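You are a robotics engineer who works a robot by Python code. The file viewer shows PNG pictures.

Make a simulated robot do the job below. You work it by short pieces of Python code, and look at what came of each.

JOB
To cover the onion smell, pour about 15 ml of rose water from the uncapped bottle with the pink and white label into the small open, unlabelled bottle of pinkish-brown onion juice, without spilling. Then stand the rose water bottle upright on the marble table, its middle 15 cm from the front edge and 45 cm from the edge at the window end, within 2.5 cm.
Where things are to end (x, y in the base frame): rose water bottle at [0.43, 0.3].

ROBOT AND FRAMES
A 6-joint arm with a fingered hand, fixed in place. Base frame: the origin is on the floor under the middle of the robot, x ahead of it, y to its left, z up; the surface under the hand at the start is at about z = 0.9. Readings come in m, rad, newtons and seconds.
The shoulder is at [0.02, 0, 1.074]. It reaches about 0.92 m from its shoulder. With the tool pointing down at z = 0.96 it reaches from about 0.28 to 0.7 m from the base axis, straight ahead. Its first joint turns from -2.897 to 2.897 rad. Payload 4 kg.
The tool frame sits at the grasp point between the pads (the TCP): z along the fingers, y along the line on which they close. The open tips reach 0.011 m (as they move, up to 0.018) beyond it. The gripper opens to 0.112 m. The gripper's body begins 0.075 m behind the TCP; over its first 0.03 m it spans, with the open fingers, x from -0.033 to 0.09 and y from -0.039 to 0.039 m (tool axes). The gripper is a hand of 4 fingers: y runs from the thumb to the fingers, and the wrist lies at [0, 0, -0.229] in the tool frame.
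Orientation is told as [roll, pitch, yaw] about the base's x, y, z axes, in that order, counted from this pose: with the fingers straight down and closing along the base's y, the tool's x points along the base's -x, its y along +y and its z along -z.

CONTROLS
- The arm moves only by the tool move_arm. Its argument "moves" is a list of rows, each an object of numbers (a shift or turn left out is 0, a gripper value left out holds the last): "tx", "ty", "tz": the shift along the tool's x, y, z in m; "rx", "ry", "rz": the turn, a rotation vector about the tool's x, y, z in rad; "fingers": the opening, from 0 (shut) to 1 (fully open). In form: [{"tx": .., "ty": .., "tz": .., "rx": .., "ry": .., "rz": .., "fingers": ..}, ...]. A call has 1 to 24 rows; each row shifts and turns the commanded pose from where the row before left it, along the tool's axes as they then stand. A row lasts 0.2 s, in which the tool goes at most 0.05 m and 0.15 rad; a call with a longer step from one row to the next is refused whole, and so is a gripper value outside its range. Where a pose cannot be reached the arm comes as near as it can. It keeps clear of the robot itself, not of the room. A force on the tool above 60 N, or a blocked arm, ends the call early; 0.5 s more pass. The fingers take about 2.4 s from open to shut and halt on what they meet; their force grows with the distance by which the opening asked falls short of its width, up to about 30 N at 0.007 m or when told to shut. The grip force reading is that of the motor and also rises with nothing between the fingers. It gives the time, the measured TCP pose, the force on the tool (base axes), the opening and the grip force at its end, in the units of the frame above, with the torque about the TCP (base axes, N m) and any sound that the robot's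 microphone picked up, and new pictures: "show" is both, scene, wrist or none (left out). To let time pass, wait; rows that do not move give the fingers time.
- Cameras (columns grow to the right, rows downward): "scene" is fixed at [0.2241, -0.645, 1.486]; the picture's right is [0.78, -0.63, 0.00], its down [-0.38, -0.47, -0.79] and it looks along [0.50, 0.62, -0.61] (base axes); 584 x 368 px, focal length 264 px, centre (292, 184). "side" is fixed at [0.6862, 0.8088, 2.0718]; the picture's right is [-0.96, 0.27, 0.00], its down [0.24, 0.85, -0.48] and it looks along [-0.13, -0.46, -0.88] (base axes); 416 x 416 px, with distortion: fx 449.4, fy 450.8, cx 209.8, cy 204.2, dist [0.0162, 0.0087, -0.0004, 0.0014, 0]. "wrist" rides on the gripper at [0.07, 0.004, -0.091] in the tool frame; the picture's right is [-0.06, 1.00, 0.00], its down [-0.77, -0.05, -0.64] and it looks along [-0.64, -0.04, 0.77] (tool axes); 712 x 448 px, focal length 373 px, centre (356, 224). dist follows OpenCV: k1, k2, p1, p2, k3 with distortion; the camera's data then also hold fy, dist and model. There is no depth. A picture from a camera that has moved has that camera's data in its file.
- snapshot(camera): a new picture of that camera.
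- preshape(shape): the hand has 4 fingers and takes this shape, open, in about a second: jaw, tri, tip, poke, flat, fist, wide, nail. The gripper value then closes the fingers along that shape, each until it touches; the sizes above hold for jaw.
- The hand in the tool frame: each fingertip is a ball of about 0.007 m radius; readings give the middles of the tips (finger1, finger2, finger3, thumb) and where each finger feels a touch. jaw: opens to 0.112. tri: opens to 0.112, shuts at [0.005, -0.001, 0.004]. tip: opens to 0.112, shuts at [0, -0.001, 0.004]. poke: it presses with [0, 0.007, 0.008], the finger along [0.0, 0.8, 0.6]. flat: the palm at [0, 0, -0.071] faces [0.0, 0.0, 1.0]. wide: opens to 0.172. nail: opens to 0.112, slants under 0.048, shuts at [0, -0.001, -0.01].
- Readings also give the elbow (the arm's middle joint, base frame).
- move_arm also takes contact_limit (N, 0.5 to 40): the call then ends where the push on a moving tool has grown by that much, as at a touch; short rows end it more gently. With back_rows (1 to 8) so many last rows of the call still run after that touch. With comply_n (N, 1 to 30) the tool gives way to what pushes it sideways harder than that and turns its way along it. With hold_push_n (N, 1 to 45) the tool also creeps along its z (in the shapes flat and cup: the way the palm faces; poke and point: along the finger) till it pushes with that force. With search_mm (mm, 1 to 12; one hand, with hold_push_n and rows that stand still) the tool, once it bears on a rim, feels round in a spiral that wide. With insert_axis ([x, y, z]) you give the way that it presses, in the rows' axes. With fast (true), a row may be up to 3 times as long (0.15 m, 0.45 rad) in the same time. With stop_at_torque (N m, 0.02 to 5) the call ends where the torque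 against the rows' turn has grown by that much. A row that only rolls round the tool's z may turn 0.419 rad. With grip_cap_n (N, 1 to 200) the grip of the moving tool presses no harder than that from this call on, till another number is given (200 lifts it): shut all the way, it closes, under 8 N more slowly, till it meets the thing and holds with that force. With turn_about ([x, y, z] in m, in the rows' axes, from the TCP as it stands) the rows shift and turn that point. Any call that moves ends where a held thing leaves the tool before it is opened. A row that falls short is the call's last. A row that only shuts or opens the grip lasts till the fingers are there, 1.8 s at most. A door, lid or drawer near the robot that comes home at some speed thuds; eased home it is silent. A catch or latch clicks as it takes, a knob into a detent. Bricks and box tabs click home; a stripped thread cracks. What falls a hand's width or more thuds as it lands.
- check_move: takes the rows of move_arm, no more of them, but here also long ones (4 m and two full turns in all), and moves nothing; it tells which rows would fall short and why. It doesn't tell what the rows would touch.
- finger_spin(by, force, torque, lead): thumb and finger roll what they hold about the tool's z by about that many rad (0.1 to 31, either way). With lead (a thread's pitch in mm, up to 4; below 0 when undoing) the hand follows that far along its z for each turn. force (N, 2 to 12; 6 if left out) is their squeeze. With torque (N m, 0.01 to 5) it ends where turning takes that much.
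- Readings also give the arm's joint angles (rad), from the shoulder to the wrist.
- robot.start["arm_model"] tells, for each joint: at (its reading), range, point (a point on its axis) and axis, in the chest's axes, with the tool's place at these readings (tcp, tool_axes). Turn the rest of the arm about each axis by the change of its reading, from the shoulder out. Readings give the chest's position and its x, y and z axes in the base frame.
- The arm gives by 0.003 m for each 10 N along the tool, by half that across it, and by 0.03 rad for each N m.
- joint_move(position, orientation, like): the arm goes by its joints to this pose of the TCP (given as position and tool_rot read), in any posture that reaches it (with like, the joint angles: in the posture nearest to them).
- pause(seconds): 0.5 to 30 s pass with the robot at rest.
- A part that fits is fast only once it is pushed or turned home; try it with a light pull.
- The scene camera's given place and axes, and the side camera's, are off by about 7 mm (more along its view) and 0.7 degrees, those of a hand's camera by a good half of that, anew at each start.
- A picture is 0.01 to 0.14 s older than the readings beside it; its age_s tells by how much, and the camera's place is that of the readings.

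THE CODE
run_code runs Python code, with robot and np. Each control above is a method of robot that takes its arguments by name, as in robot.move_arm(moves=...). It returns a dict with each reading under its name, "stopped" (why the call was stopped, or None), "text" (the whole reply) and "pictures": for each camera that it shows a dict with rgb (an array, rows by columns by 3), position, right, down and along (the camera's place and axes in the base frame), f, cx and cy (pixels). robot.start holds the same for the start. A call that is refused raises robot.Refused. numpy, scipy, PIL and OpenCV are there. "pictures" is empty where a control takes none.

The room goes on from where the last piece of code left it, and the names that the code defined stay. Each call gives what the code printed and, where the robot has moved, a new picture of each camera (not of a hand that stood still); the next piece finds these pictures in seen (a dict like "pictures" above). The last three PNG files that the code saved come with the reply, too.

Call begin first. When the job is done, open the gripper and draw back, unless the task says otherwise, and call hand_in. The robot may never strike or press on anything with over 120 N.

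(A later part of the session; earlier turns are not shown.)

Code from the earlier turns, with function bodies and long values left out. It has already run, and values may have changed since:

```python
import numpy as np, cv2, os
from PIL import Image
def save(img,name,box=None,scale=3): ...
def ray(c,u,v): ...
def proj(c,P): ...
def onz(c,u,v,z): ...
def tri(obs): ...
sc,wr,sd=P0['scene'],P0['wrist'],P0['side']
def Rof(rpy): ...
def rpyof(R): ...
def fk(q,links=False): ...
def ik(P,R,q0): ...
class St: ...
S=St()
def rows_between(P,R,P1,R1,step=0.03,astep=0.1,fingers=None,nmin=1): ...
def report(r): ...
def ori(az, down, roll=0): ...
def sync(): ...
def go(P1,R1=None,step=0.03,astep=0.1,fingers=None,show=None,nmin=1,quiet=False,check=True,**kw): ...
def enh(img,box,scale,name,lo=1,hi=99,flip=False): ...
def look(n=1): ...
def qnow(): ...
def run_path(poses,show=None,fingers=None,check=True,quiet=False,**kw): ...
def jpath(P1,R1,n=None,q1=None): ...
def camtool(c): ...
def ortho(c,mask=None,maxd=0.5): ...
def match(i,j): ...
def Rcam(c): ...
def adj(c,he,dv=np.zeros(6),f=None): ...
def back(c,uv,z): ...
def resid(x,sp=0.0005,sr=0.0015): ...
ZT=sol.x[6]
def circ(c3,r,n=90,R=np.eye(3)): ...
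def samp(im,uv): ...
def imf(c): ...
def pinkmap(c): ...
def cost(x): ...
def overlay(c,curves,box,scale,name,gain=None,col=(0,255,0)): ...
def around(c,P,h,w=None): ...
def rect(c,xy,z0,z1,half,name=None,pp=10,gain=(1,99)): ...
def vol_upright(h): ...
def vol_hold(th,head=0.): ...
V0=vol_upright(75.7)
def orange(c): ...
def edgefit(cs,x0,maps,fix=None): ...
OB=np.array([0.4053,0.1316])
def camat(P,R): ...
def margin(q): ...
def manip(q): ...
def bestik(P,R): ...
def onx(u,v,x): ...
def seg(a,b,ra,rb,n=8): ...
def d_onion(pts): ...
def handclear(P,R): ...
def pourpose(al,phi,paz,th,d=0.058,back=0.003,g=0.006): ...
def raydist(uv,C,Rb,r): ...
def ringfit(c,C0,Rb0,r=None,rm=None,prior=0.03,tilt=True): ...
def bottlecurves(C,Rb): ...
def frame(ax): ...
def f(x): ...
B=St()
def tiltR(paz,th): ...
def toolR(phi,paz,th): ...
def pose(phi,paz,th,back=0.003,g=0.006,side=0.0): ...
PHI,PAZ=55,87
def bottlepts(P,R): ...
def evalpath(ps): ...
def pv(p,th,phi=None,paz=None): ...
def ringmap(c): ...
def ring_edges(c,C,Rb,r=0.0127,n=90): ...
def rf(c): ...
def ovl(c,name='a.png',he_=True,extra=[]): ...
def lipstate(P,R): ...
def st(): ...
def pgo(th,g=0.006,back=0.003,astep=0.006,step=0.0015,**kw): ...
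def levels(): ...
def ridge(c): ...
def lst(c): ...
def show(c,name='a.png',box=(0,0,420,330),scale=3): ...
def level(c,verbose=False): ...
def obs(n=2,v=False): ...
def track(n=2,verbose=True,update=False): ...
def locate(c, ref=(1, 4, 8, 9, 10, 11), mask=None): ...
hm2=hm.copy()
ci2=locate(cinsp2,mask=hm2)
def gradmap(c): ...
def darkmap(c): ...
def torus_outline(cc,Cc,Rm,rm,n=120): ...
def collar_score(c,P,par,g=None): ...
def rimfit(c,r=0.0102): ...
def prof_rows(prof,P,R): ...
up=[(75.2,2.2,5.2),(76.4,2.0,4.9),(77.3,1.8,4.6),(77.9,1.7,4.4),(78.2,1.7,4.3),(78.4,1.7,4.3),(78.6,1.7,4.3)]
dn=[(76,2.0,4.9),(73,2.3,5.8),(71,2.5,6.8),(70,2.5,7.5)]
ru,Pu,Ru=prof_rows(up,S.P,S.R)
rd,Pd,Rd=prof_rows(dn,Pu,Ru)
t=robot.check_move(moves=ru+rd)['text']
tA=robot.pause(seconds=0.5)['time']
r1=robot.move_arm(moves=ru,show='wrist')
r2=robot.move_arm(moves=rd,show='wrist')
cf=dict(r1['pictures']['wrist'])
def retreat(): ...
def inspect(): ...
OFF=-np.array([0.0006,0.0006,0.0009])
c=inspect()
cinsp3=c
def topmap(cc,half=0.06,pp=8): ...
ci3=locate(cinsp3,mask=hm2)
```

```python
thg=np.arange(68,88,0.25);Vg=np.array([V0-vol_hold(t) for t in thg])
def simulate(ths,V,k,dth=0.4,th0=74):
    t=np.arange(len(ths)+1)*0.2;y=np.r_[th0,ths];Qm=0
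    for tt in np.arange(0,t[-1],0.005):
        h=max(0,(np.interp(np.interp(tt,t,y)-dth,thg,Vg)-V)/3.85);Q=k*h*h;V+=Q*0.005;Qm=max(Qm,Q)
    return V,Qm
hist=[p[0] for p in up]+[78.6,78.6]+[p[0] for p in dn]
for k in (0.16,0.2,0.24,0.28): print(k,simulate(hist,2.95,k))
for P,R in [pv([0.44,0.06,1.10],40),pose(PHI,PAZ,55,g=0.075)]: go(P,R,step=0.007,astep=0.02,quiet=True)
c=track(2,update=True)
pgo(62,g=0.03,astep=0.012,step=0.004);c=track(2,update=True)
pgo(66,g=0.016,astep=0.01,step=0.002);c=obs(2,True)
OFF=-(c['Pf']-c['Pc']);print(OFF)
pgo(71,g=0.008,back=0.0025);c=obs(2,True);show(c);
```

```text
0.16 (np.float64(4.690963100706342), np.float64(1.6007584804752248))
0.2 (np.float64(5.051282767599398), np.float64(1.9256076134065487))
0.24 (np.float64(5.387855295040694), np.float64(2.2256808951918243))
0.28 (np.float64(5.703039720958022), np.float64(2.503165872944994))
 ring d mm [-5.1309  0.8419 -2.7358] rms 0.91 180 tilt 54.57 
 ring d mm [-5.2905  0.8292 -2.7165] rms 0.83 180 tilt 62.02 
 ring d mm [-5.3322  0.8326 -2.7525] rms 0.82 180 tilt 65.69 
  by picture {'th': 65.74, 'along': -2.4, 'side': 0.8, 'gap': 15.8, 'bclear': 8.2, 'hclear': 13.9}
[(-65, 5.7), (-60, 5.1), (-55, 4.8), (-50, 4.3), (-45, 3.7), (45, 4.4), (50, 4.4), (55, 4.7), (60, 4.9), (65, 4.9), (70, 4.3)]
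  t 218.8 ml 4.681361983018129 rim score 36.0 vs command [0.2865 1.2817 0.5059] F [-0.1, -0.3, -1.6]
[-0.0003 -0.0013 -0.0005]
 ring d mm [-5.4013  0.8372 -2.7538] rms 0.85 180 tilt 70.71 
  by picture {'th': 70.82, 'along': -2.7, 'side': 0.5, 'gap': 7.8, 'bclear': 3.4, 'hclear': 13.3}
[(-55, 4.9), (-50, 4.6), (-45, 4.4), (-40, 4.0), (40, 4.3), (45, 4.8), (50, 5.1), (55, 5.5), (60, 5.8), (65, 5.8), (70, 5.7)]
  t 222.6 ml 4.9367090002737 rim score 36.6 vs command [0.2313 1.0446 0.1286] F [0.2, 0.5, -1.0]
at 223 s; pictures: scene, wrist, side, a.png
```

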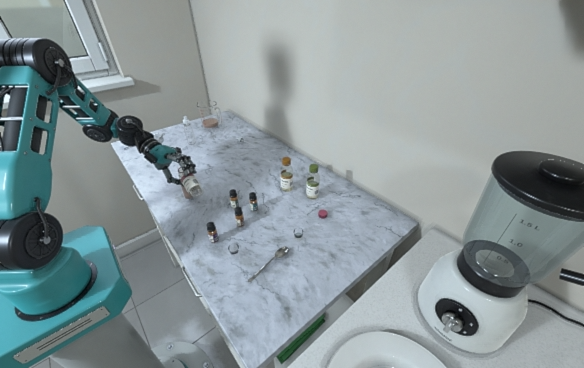

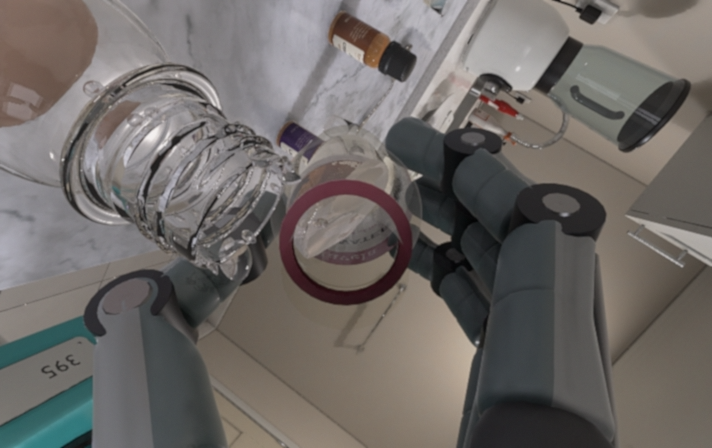

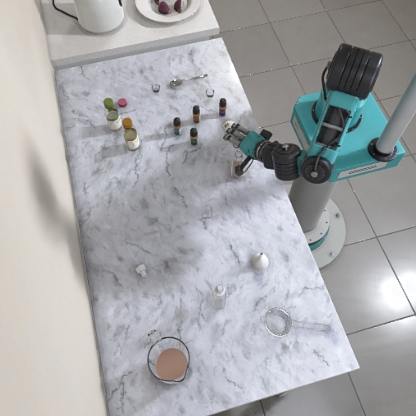

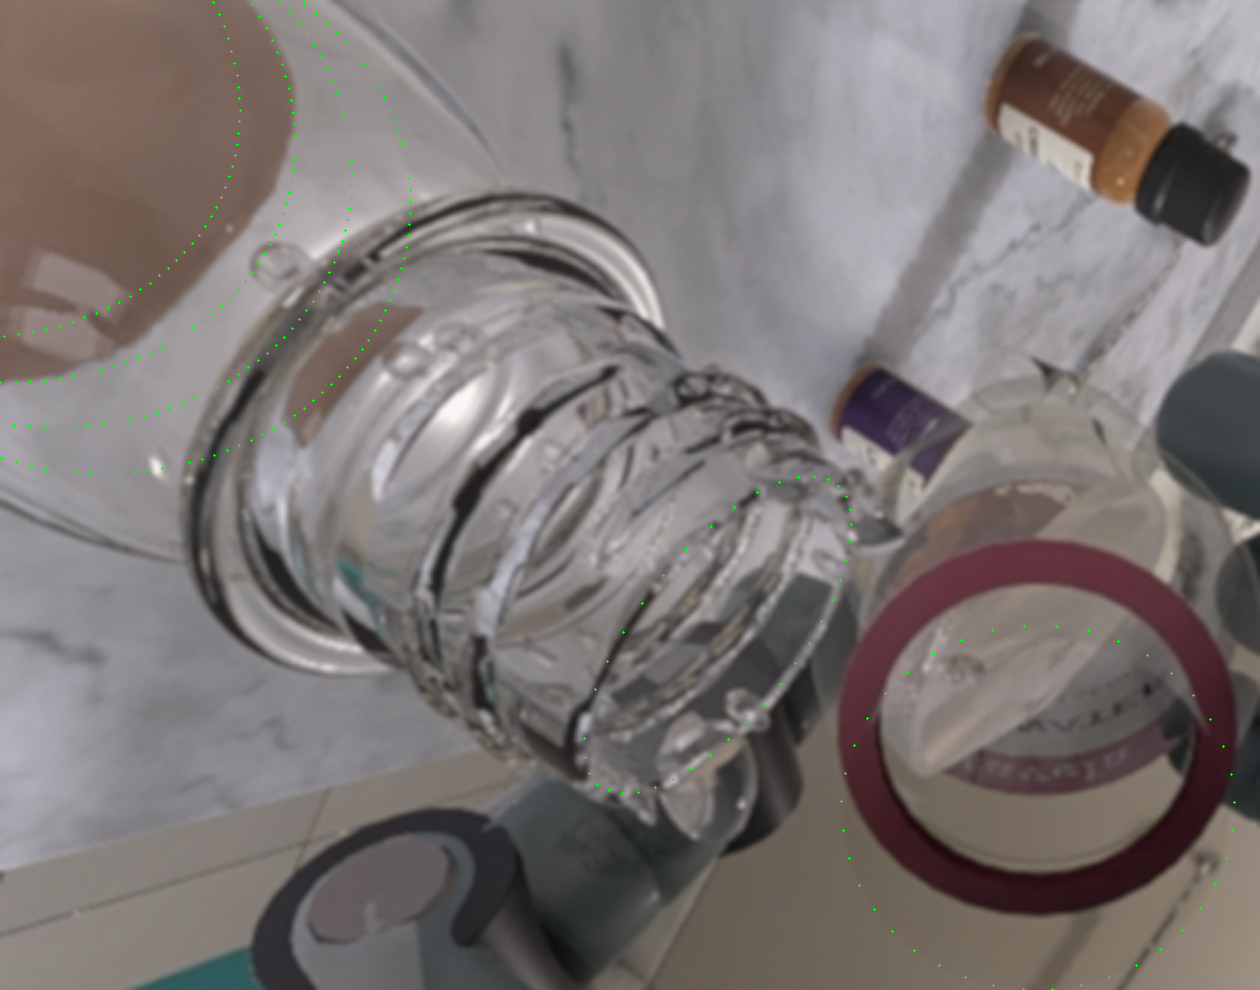

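```python
OFF=-np.array([0.0004,0.0011,0.0003])
c=track(2,update=True)
pgo(74.5,g=0.0055,back=0.0023);c=obs(2,True)
d=c['Pf']-c['Pc']+OFF;OFF=OFF-0.7*d;print('OFF',OFF)
def design(V,start,peak,n,rate=0.1):
    ths=list(start+(peak-start)*np.array([0.3,0.58,0.8,0.93,1.0]))+[peak+rate*(i+1) for i in range(n)]
    ths+= [ths[-1]-2.6,ths[-1]-5.6,ths[-1]-7.6,ths[-1]-8.6]
    return [(t,np.interp(t,[71,74,78],[2.5,2.3,1.6]),np.interp(t,[70,74,78,81],[7.5,5.5,4.4,4.1])) for t in ths]
for n in range(6,14): print(n,simulate([p[0] for p in design(5.4,74.5,78.9,n)],5.4,0.24,th0=74.5))
prof=design(5.4,74.5,78.9,10)
print([round(1000*d_onion(bottlepts(*pose(PHI,PAZ,t,back=b/1000,g=g/1000))).min(),1) for t,b,g in prof])
rows,Pd,Rd=prof_rows(prof,S.P,S.R)
t=robot.check_move(moves=rows)['text'];print(t)
evalpath([pose(PHI,PAZ,80.5,back=0.0016,g=0.0042)])
```

```text
ring d mm [-5.3934  0.8418 -2.7643] rms 0.87 180 tilt 70.71 
 ring d mm [-5.4423  0.8415 -2.7635] rms 0.89 180 tilt 74.11 
  by picture {'th': 74.15, 'along': -2.4, 'side': -0.7, 'gap': 6.4, 'bclear': 3.1, 'hclear': 12.6}
[(-40, 4.7), (40, 4.9), (45, 5.1), (50, 5.2), (55, 5.6), (60, 5.6), (65, 5.4), (70, 5.5)]
  t 225.5 ml 5.3197295261570545 rim score 36.1 vs command [1.3639 1.0031 0.8849] F [-0.5, 0.2, -1.3]
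OFF [-0.0011 -0.001  -0.0007]
6 (np.float64(8.903101492345735), np.float64(2.19992054207821))
7 (np.float64(9.345413197910064), np.float64(2.214390609631811))
8 (np.float64(9.79051203862359), np.float64(2.228429669996337))
9 (np.float64(10.238370759312396), np.float64(2.2420432343489454))
10 (np.float64(10.688822895398323), np.float64(2.2546939793205483))
11 (np.float64(11.141788615711128), np.float64(2.267490279215243))
12 (np.float64(11.59719039615654), np.float64(2.2793739518779486))
13 (np.float64(12.054878676167247), np.float64(2.290888589525123))
[np.float64(2.4), np.float64(2.3), np.float64(2.2), np.float64(2.3), np.float64(2.3), np.float64(2.4), np.float64(2.4), np.float64(2.4), np.float64(2.4), np.float64(2.4), np.float64(2.4), np.float64(2.4), np.float64(2.4), np.float64(2.5), np.float64(2.5), np.float64(2.3), np.float64(2.6), np.float64(2.8), np.float64(2.9)]
every row is in reach
fingertips at the last pose, as now bent (base frame): [[0.428, 0.079, 1.021], [0.417, 0.067, 1.034], [0.399, 0.059, 1.036], [0.388, 0.08, 0.994]]
[0.402 0.079 1.022] tilt 80.5 q [-0.92  0.8   2.04  1.36  0.63  0.92] e 0.0 m 0.11 man 0.36 hand-onion 14 bottle-onion 2.6 low 0.985
at 226 s; pictures: scene, wrist, side
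```

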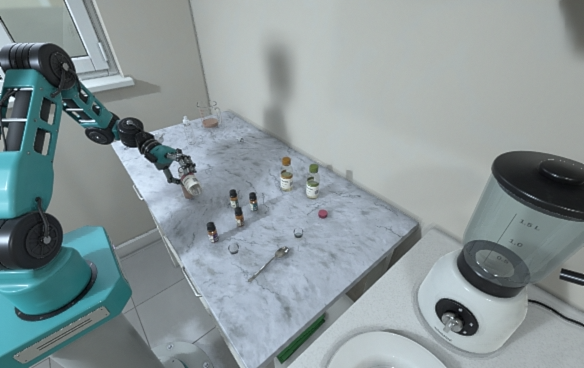

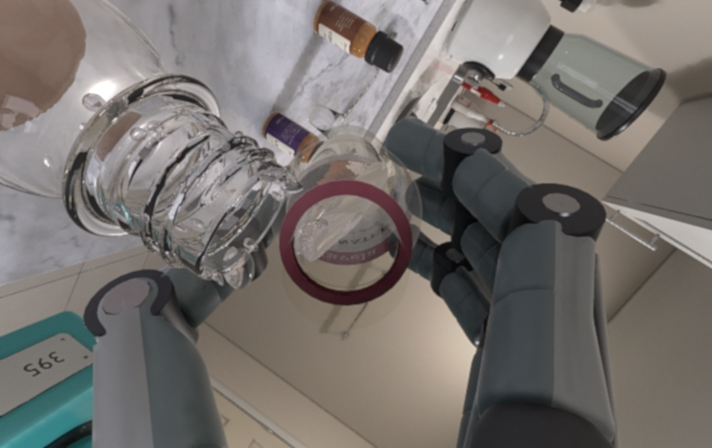

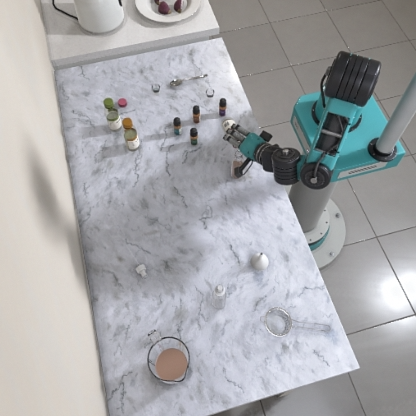

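```python
r=robot.move_arm(moves=rows,show='wrist');S.last=r;S.P,S.R=Pd,Rd;print(r['stopped'],r['time'],r['wrist_force'])
save(r['pictures']['wrist']['rgb'],'b.png',(0,0,420,330),3)
S.last=robot.pause(seconds=2);c=obs(3,True);show(c);
```

```text
None 230.0 [0.1, -0.5, -0.9]
 ring d mm [-5.4283  0.8689 -2.9833] rms 1.02 160 tilt 71.12 
  by picture {'th': 71.24, 'along': -2.6, 'side': -0.7, 'gap': 6.4, 'bclear': 2.8, 'hclear': 12.3}
[(-65, 9.6), (-60, 9.4), (-55, 8.9), (-50, 8.5), (-45, 8.1), (-40, 7.7), (40, 8.5), (45, 8.7), (50, 8.8), (55, 8.9), (60, 8.8), (65, 8.9), (70, 7.8), (75, 7.7), (80, 8.3)]
  t 232.6 ml 8.681798586688732 rim score 35.7 vs command [1.9008 0.8662 0.2571] F [0.2, 0.4, -0.8]
at 233 s; pictures: scene, wrist, side, b.png, a.png
```

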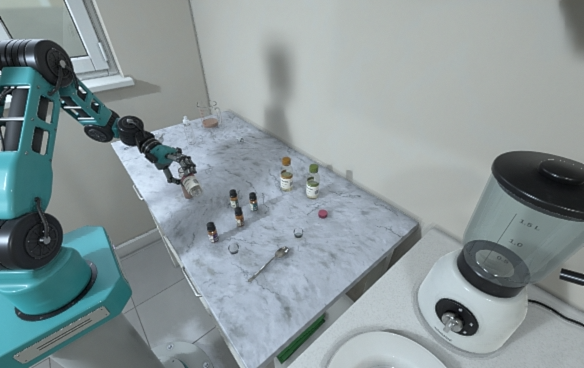

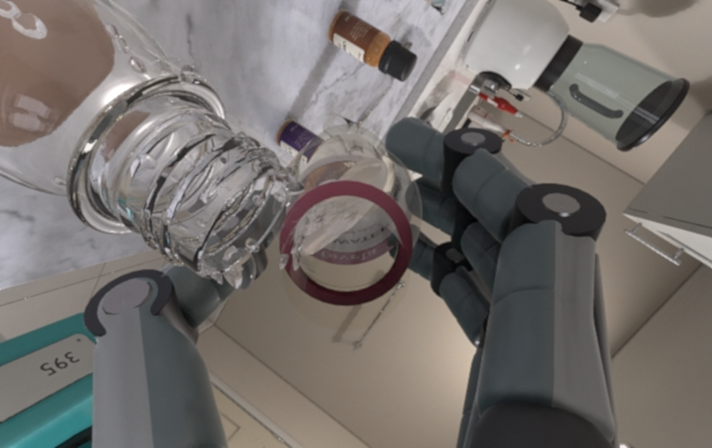

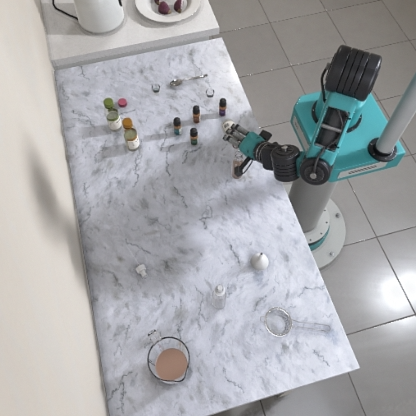

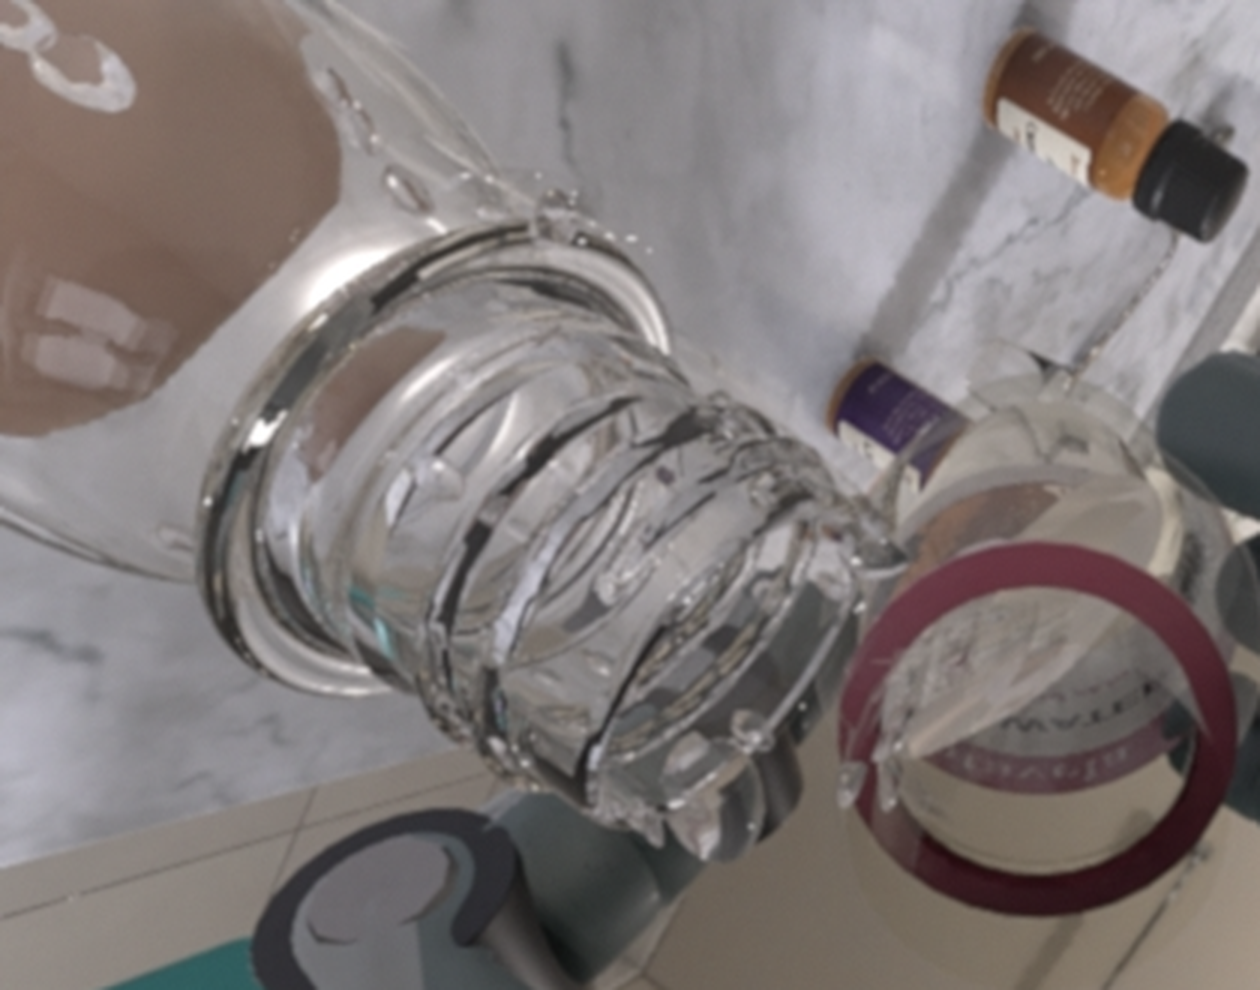

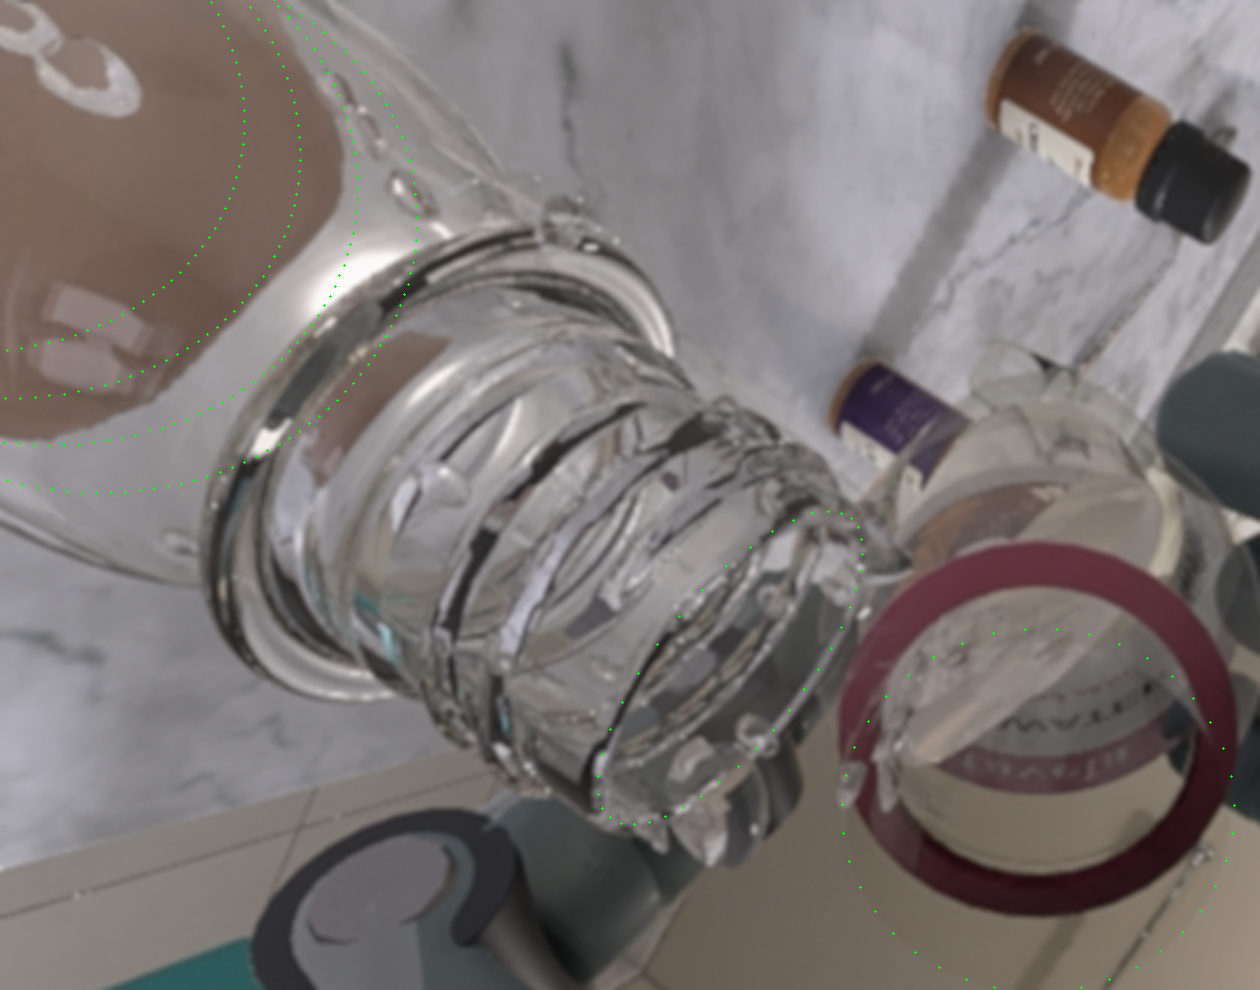

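```python
retreat();c=inspect();cinsp4=c
ci4=locate(cinsp4,mask=hm2)
Image.fromarray(np.hstack([topmap(ci3,pp=7),topmap(ci4,pp=7)])).save('a.png')
```

```text
ring d mm [-5.7061  0.891  -2.9031] rms 1.39 158 tilt 24.28 
locate 920 [-0.8053 -0.5993  0.0026 -0.9045 -0.4507  1.2157] 0.20773646447401006
at 244 s; pictures: scene, wrist, side, a.png
```

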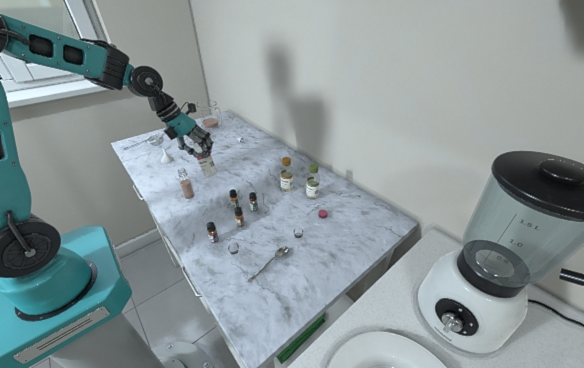

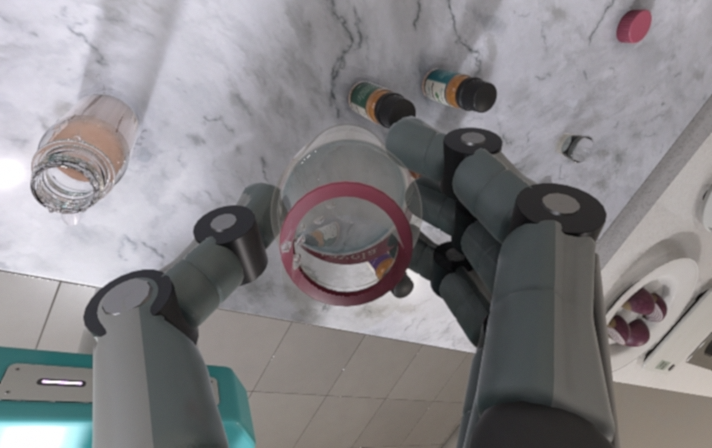

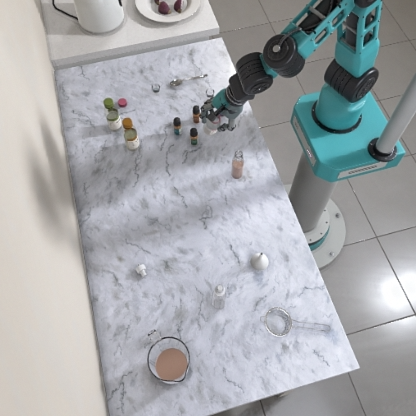

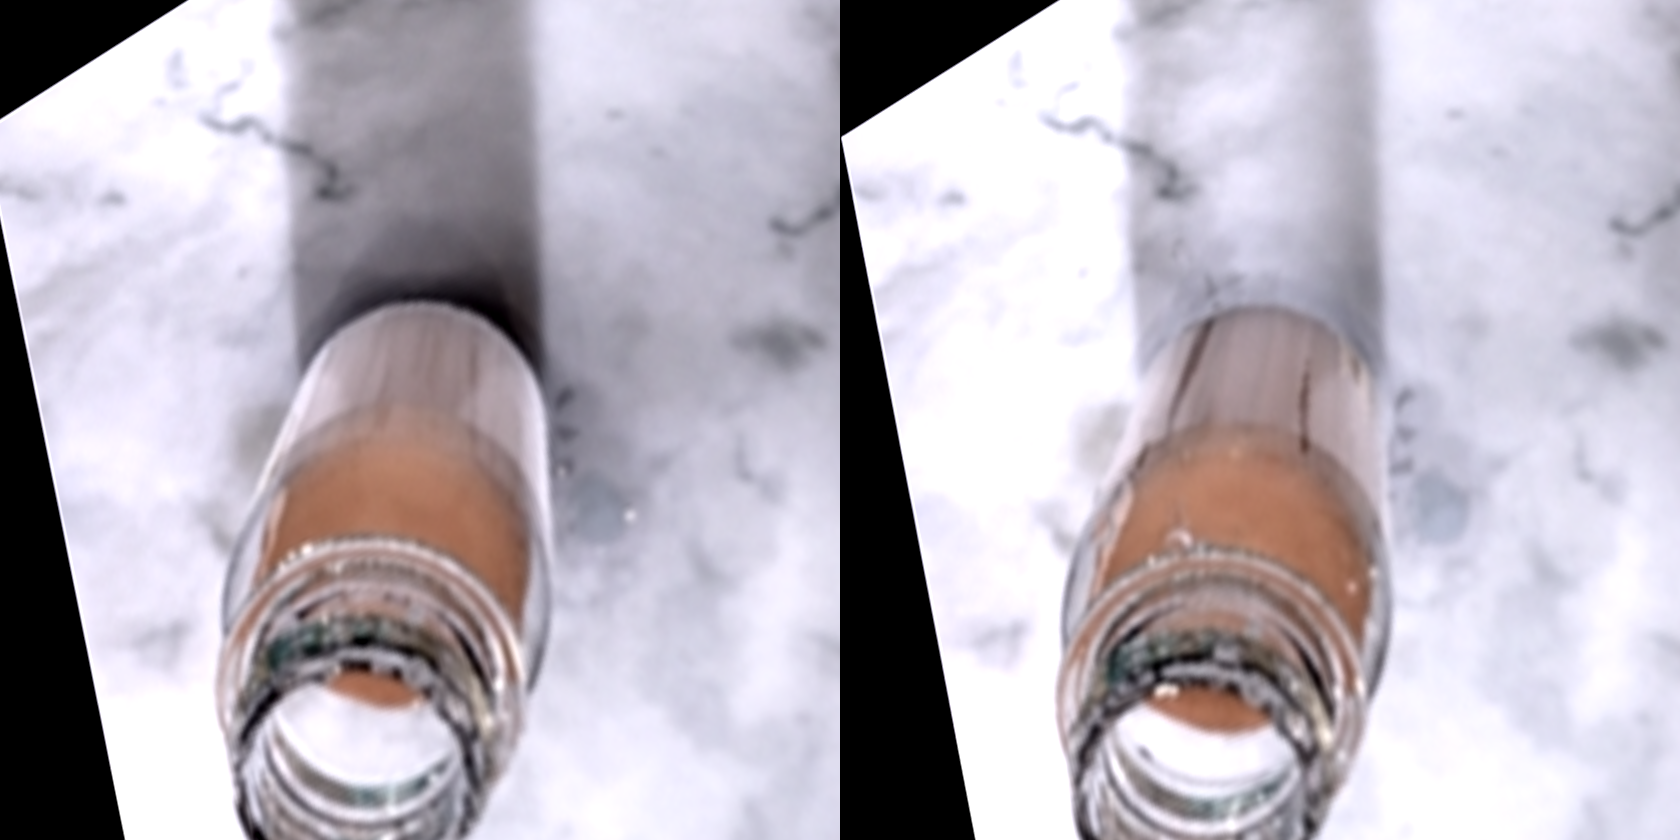

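```python
scn=np.mean([robot.snapshot(camera='scene')['pictures']['scene']['rgb'].astype(float) for i in range(4)],0)
box=(160,160,220,215)
Image.fromarray(np.hstack([overlay(dict(sc,rgb=sc['rgb']),[],box,12,None,gain=(2,99)),overlay(dict(sc,rgb=scn),[],box,12,None,gain=(2,99))])).save('b.png')
for dth in (0.6,0.8,0.9,1.0): print(dth,simulate([p[0] for p in prof],5.5,0.24,dth=dth,th0=74.5))
PAZ=93
evalpath([pose(PHI,PAZ,55,g=0.075),pose(PHI,PAZ,74),pose(PHI,PAZ,82,back=0.0016,g=0.0042)])
for P,R in [pv([0.44,0.06,1.10],40),pose(PHI,PAZ,55,g=0.075)]: go(P,R,step=0.007,astep=0.02,quiet=True)
c=track(2,update=True)
pgo(62,g=0.03,astep=0.012,step=0.004);c=track(2,update=True)
pgo(66,g=0.016,astep=0.01,step=0.002);c=obs(2,True)
OFF=OFF-0.7*(c['Pf']-c['Pc']+OFF);print(OFF)
pgo(71,g=0.008,back=0.0025);c=obs(3,True);show(c);
```

```text
0.6 (np.float64(10.15273615645062), np.float64(2.0880961767064288))
0.8 (np.float64(9.60498638940901), np.float64(1.9342363840535464))
0.9 (np.float64(9.341525194273137), np.float64(1.8562012635361975))
1.0 (np.float64(9.085268578146934), np.float64(1.7785182860834683))
[0.407 0.081 1.07 ] tilt 55.0 q [-0.82  0.39  2.13  1.02  0.58  0.92] e 0.0 m 0.44 man 0.41 hand-onion 39 bottle-onion 47.5 low 1.011
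[0.407 0.077 1.018] tilt 74.0 q [-0.91  0.71  2.14  1.22  0.53  1.  ] e 0.0 m 0.24 man 0.4 hand-onion 13 bottle-onion 3.4 low 0.977
[0.407 0.079 1.023] tilt 82.0 q [-0.94  0.8   2.11  1.35  0.54  0.94] e 0.0 m 0.12 man 0.38 hand-onion 14 bottle-onion 2.8 low 0.986
 ring d mm [-5.9786  1.0278 -3.1538] rms 1.23 152 tilt 54.54 
 ring d mm [-6.2587  1.0391 -3.0353] rms 0.9 160 tilt 61.52 
 ring d mm [-6.3096  1.0505 -3.0751] rms 0.99 162 tilt 65.45 
  by picture {'th': 65.52, 'along': -3.2, 'side': -0.4, 'gap': 17.2, 'bclear': 9.7, 'hclear': 12.9}
[(-60, 9.0), (-55, 8.3), (-50, 7.4), (50, 7.3), (55, 7.3), (60, 8.7), (65, 6.2), (70, 6.5), (75, 6.0), (80, 7.1)]
  t 255.0 ml 7.3199478279923555 rim score 35.2 vs command [1.98   0.99   1.4946] F [0.5, -1.0, -0.8]
[-0.0017 -0.001  -0.0013]
 ring d mm [-6.3496  1.0631 -3.1066] rms 1.03 162 tilt 70.44 
  by picture {'th': 70.56, 'along': -2.4, 'side': -0.0, 'gap': 9.1, 'bclear': 3.7, 'hclear': 12.0}
[(-60, 8.7), (-55, 8.3), (-50, 8.1), (-45, 7.7), (-40, 7.7), (40, 8.3), (45, 8.3), (50, 8.6), (55, 8.8), (60, 9.1), (65, 9.1), (70, 8.9), (75, 8.8), (80, 8.7)]
  t 259.0 ml 8.63924075047947 rim score 37.7 vs command [2.1728 1.2129 1.9293] F [-0.2, -0.3, -2.0]
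at 260 s; pictures: scene, wrist, side, b.png, a.png
```

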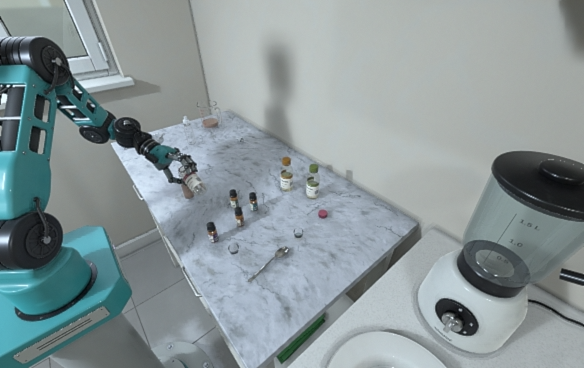

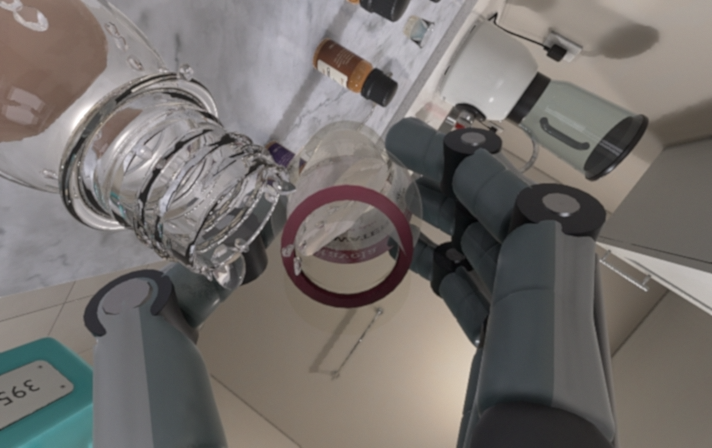

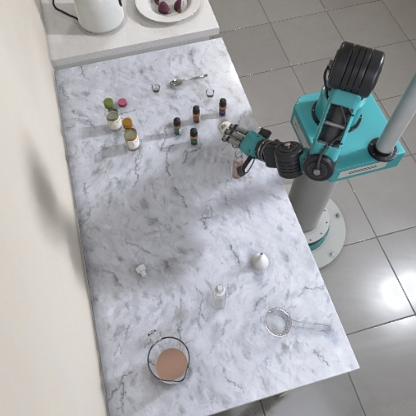

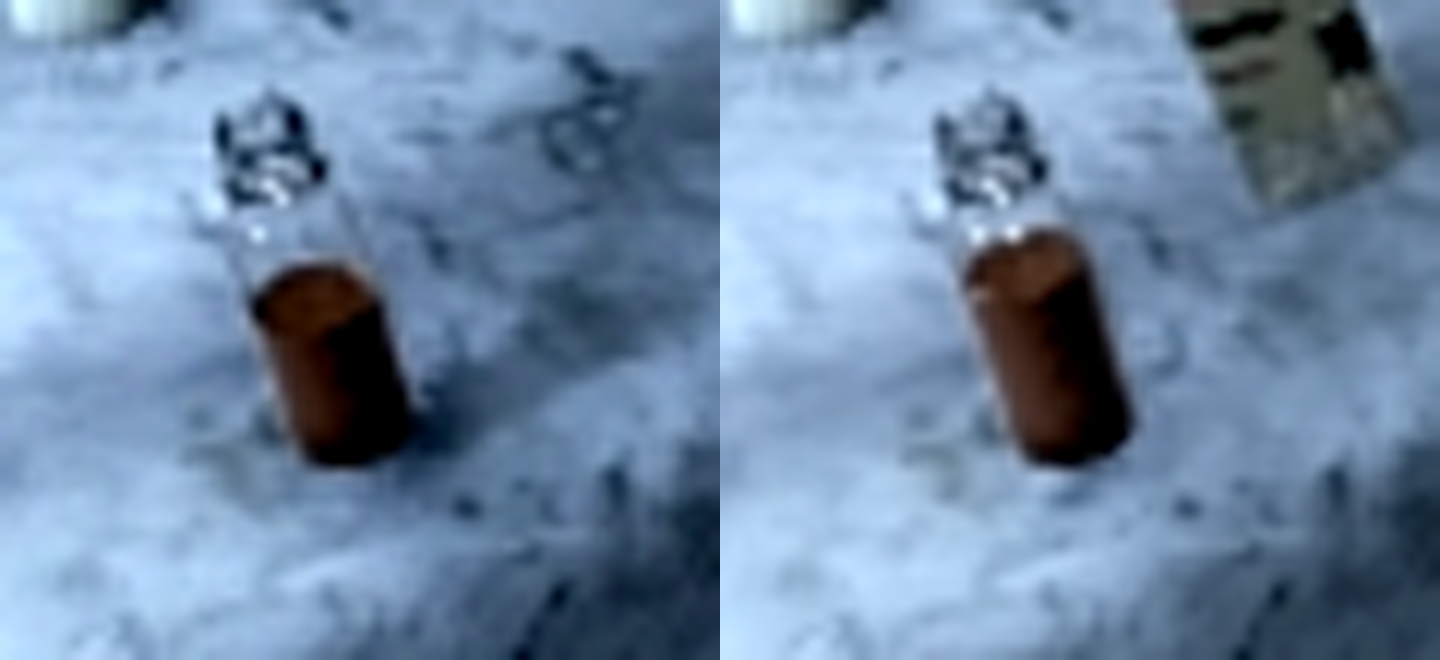

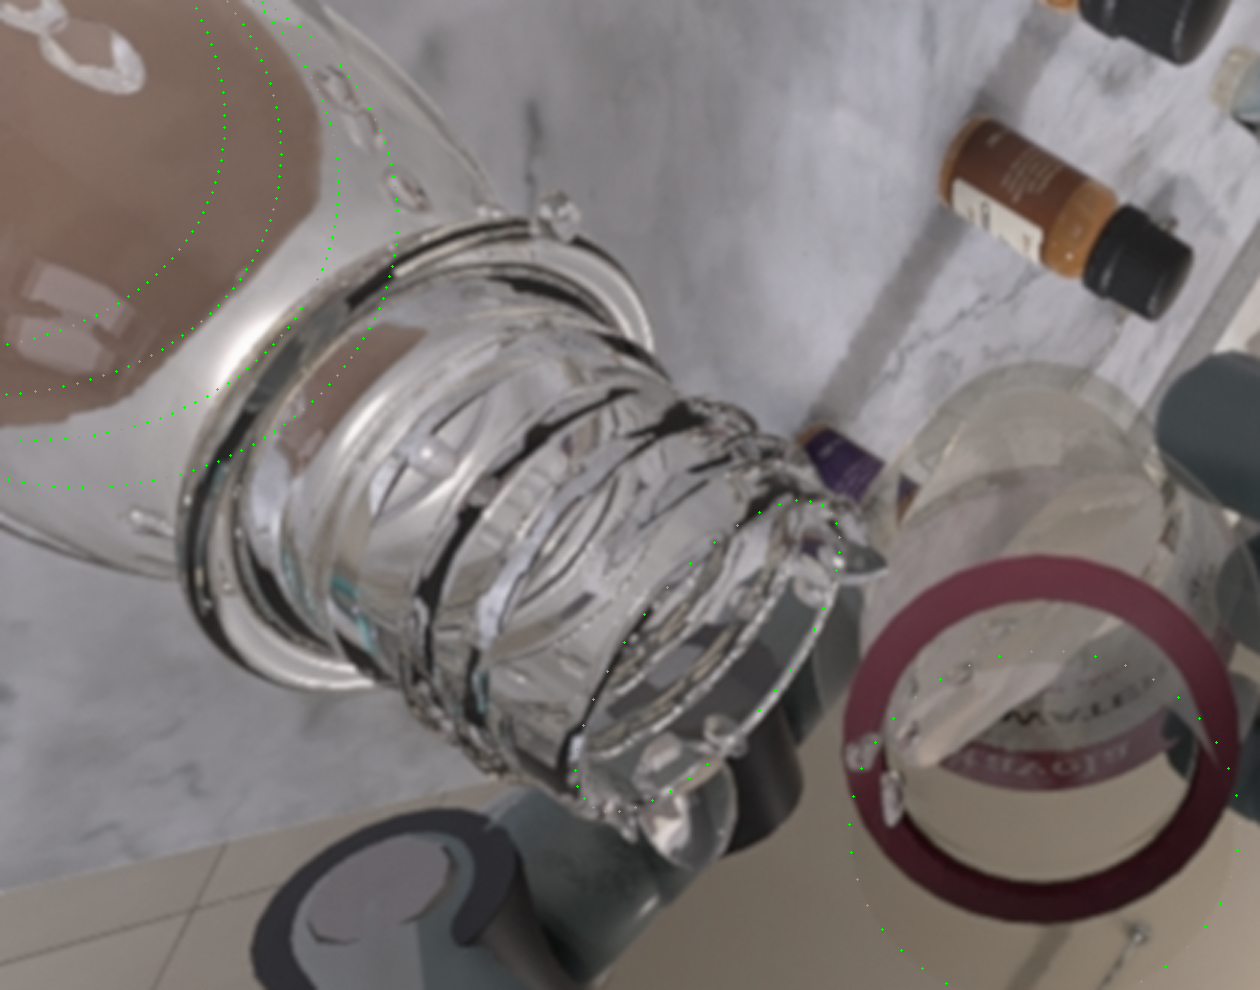

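```python
OFF=OFF-0.7*(c['Pf']-c['Pc']+OFF)
c=track(2,update=True)
pgo(75.5,g=0.0053,back=0.0022);c=obs(2,True)
OFF=OFF-0.7*(c['Pf']-c['Pc']+OFF)+np.array([-0.0005,0,0]);print('OFF',OFF)
best=None
for n in range(8,16):
    pr_=design(9.3,75.5,80.3,n);V,Qm=simulate([p[0] for p in pr_],9.3,0.24,dth=1.0,th0=75.5);print(n,round(V-9.3,2),round(Qm,2))
    if best is None or abs(V-9.3-6.0)<best[0]: best=(abs(V-9.3-6.0),pr_)
prof=best[1];print([round(p[0],1) for p in prof])
rows,Pd,Rd=prof_rows(prof,S.P,S.R)
t=robot.check_move(moves=rows)['text'];assert t.startswith('every row'),t
assert np.linalg.norm(c['Pf']-c['Pc']+OFF)<0.0015
r=robot.move_arm(moves=rows,show='wrist');S.last=r;S.P,S.R=Pd,Rd;print(r['stopped'],r['time'],r['wrist_force'])
S.last=robot.pause(seconds=2);c=obs(3,True);show(c);
```

```text
ring d mm [-6.3659  1.0544 -3.0899] rms 0.98 160 tilt 70.44 
 ring d mm [-6.47    1.0804 -3.0613] rms 1.2 142 tilt 75.17 
  by picture {'th': 75.28, 'along': -2.9, 'side': -0.3, 'gap': 3.9, 'bclear': 1.8, 'hclear': 12.5}
[(-50, 8.9), (-45, 8.8), (-40, 8.7), (40, -3.6), (45, -3.4), (50, 8.9), (55, 9.2), (60, 9.3), (65, 9.2), (70, 9.1), (75, 9.2), (80, 9.3)]
  t 262.5 ml 8.979703440153564 rim score 35.2 vs command [2.5773 0.5246 0.0913] F [0.0, 0.0, -1.0]
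OFF [-0.0029 -0.0007 -0.0006]
8 4.33 2.25
9 4.79 2.26
10 5.24 2.28
11 5.7 2.29
12 6.16 2.3
13 6.62 2.31
14 7.09 2.33
15 7.55 2.34
[np.float64(76.9), np.float64(78.3), np.float64(79.3), np.float64(80.0), np.float64(80.3), 80.4, 80.5, 80.6, 80.7, 80.8, 80.9, 81.0, 81.1, 81.2, 81.3, 81.4, 81.5, 78.9, 75.9, 73.9, 72.9]
None 267.6 [-1.0, 0.1, -1.2]
 ring d mm [-6.4974  1.0835 -3.1601] rms 1.15 152 tilt 72.67 
  by picture {'th': 72.83, 'along': -1.3, 'side': -0.6, 'gap': 5.7, 'bclear': 1.6, 'hclear': 11.1}
[(-80, 16.8), (-75, 17.1), (-70, 17.4), (-65, 17.0), (-60, 16.9), (-55, 16.7), (-50, 16.3), (-45, 15.8), (-40, 15.1), (40, 12.0), (45, 15.6), (50, 15.8), (55, 17.0), (65, 13.4), (70, 13.4), (75, 12.5), (80, 13.5)]
  t 270.1 ml 15.831515069844702 rim score 33.2 vs command [3.8301 1.8343 0.2229] F [0.1, 0.1, -0.3]
at 270 s; pictures: scene, wrist, side, a.png
```

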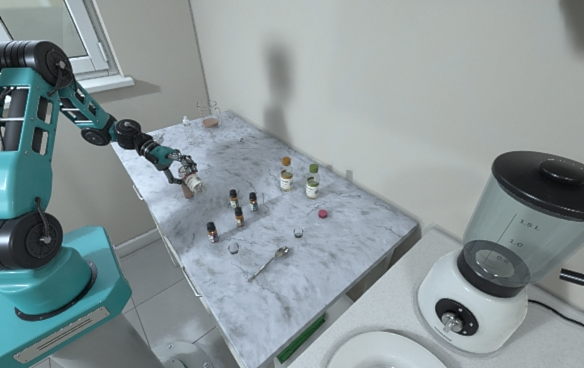

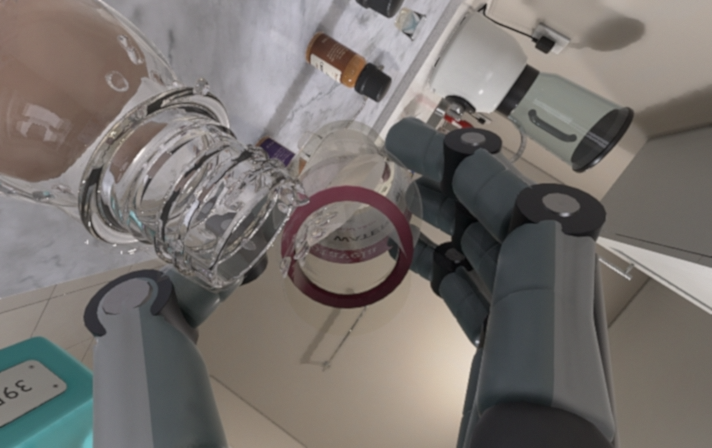

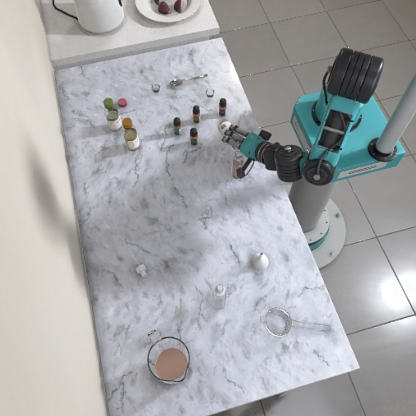

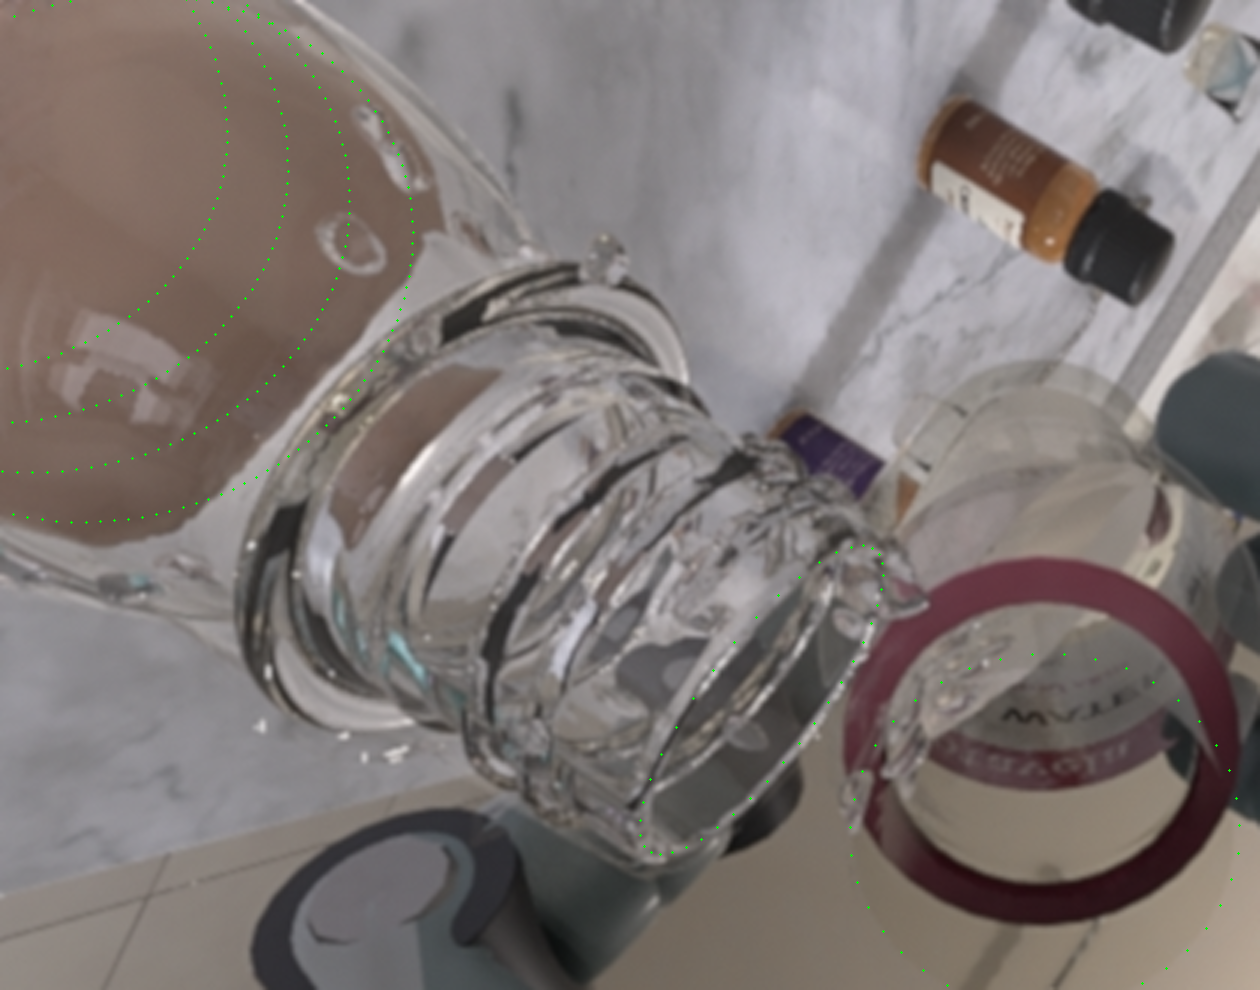

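```python
pgo(71.5,g=0.010,back=0.003)
retreat();c=inspect();cinsp5=c
ci5=locate(cinsp5,mask=hm2)
Image.fromarray(np.hstack([topmap(ci4,pp=7),topmap(ci5,pp=7)])).save('a.png')
```

```text
ring d mm [-6.7639  1.0977 -3.1366] rms 1.41 156 tilt 24.5 
locate 960 [ 0.5804  0.5503  0.7522 -0.9684  1.9439  0.4068] 0.21551143706395237
at 283 s; pictures: scene, wrist, side, a.png
```

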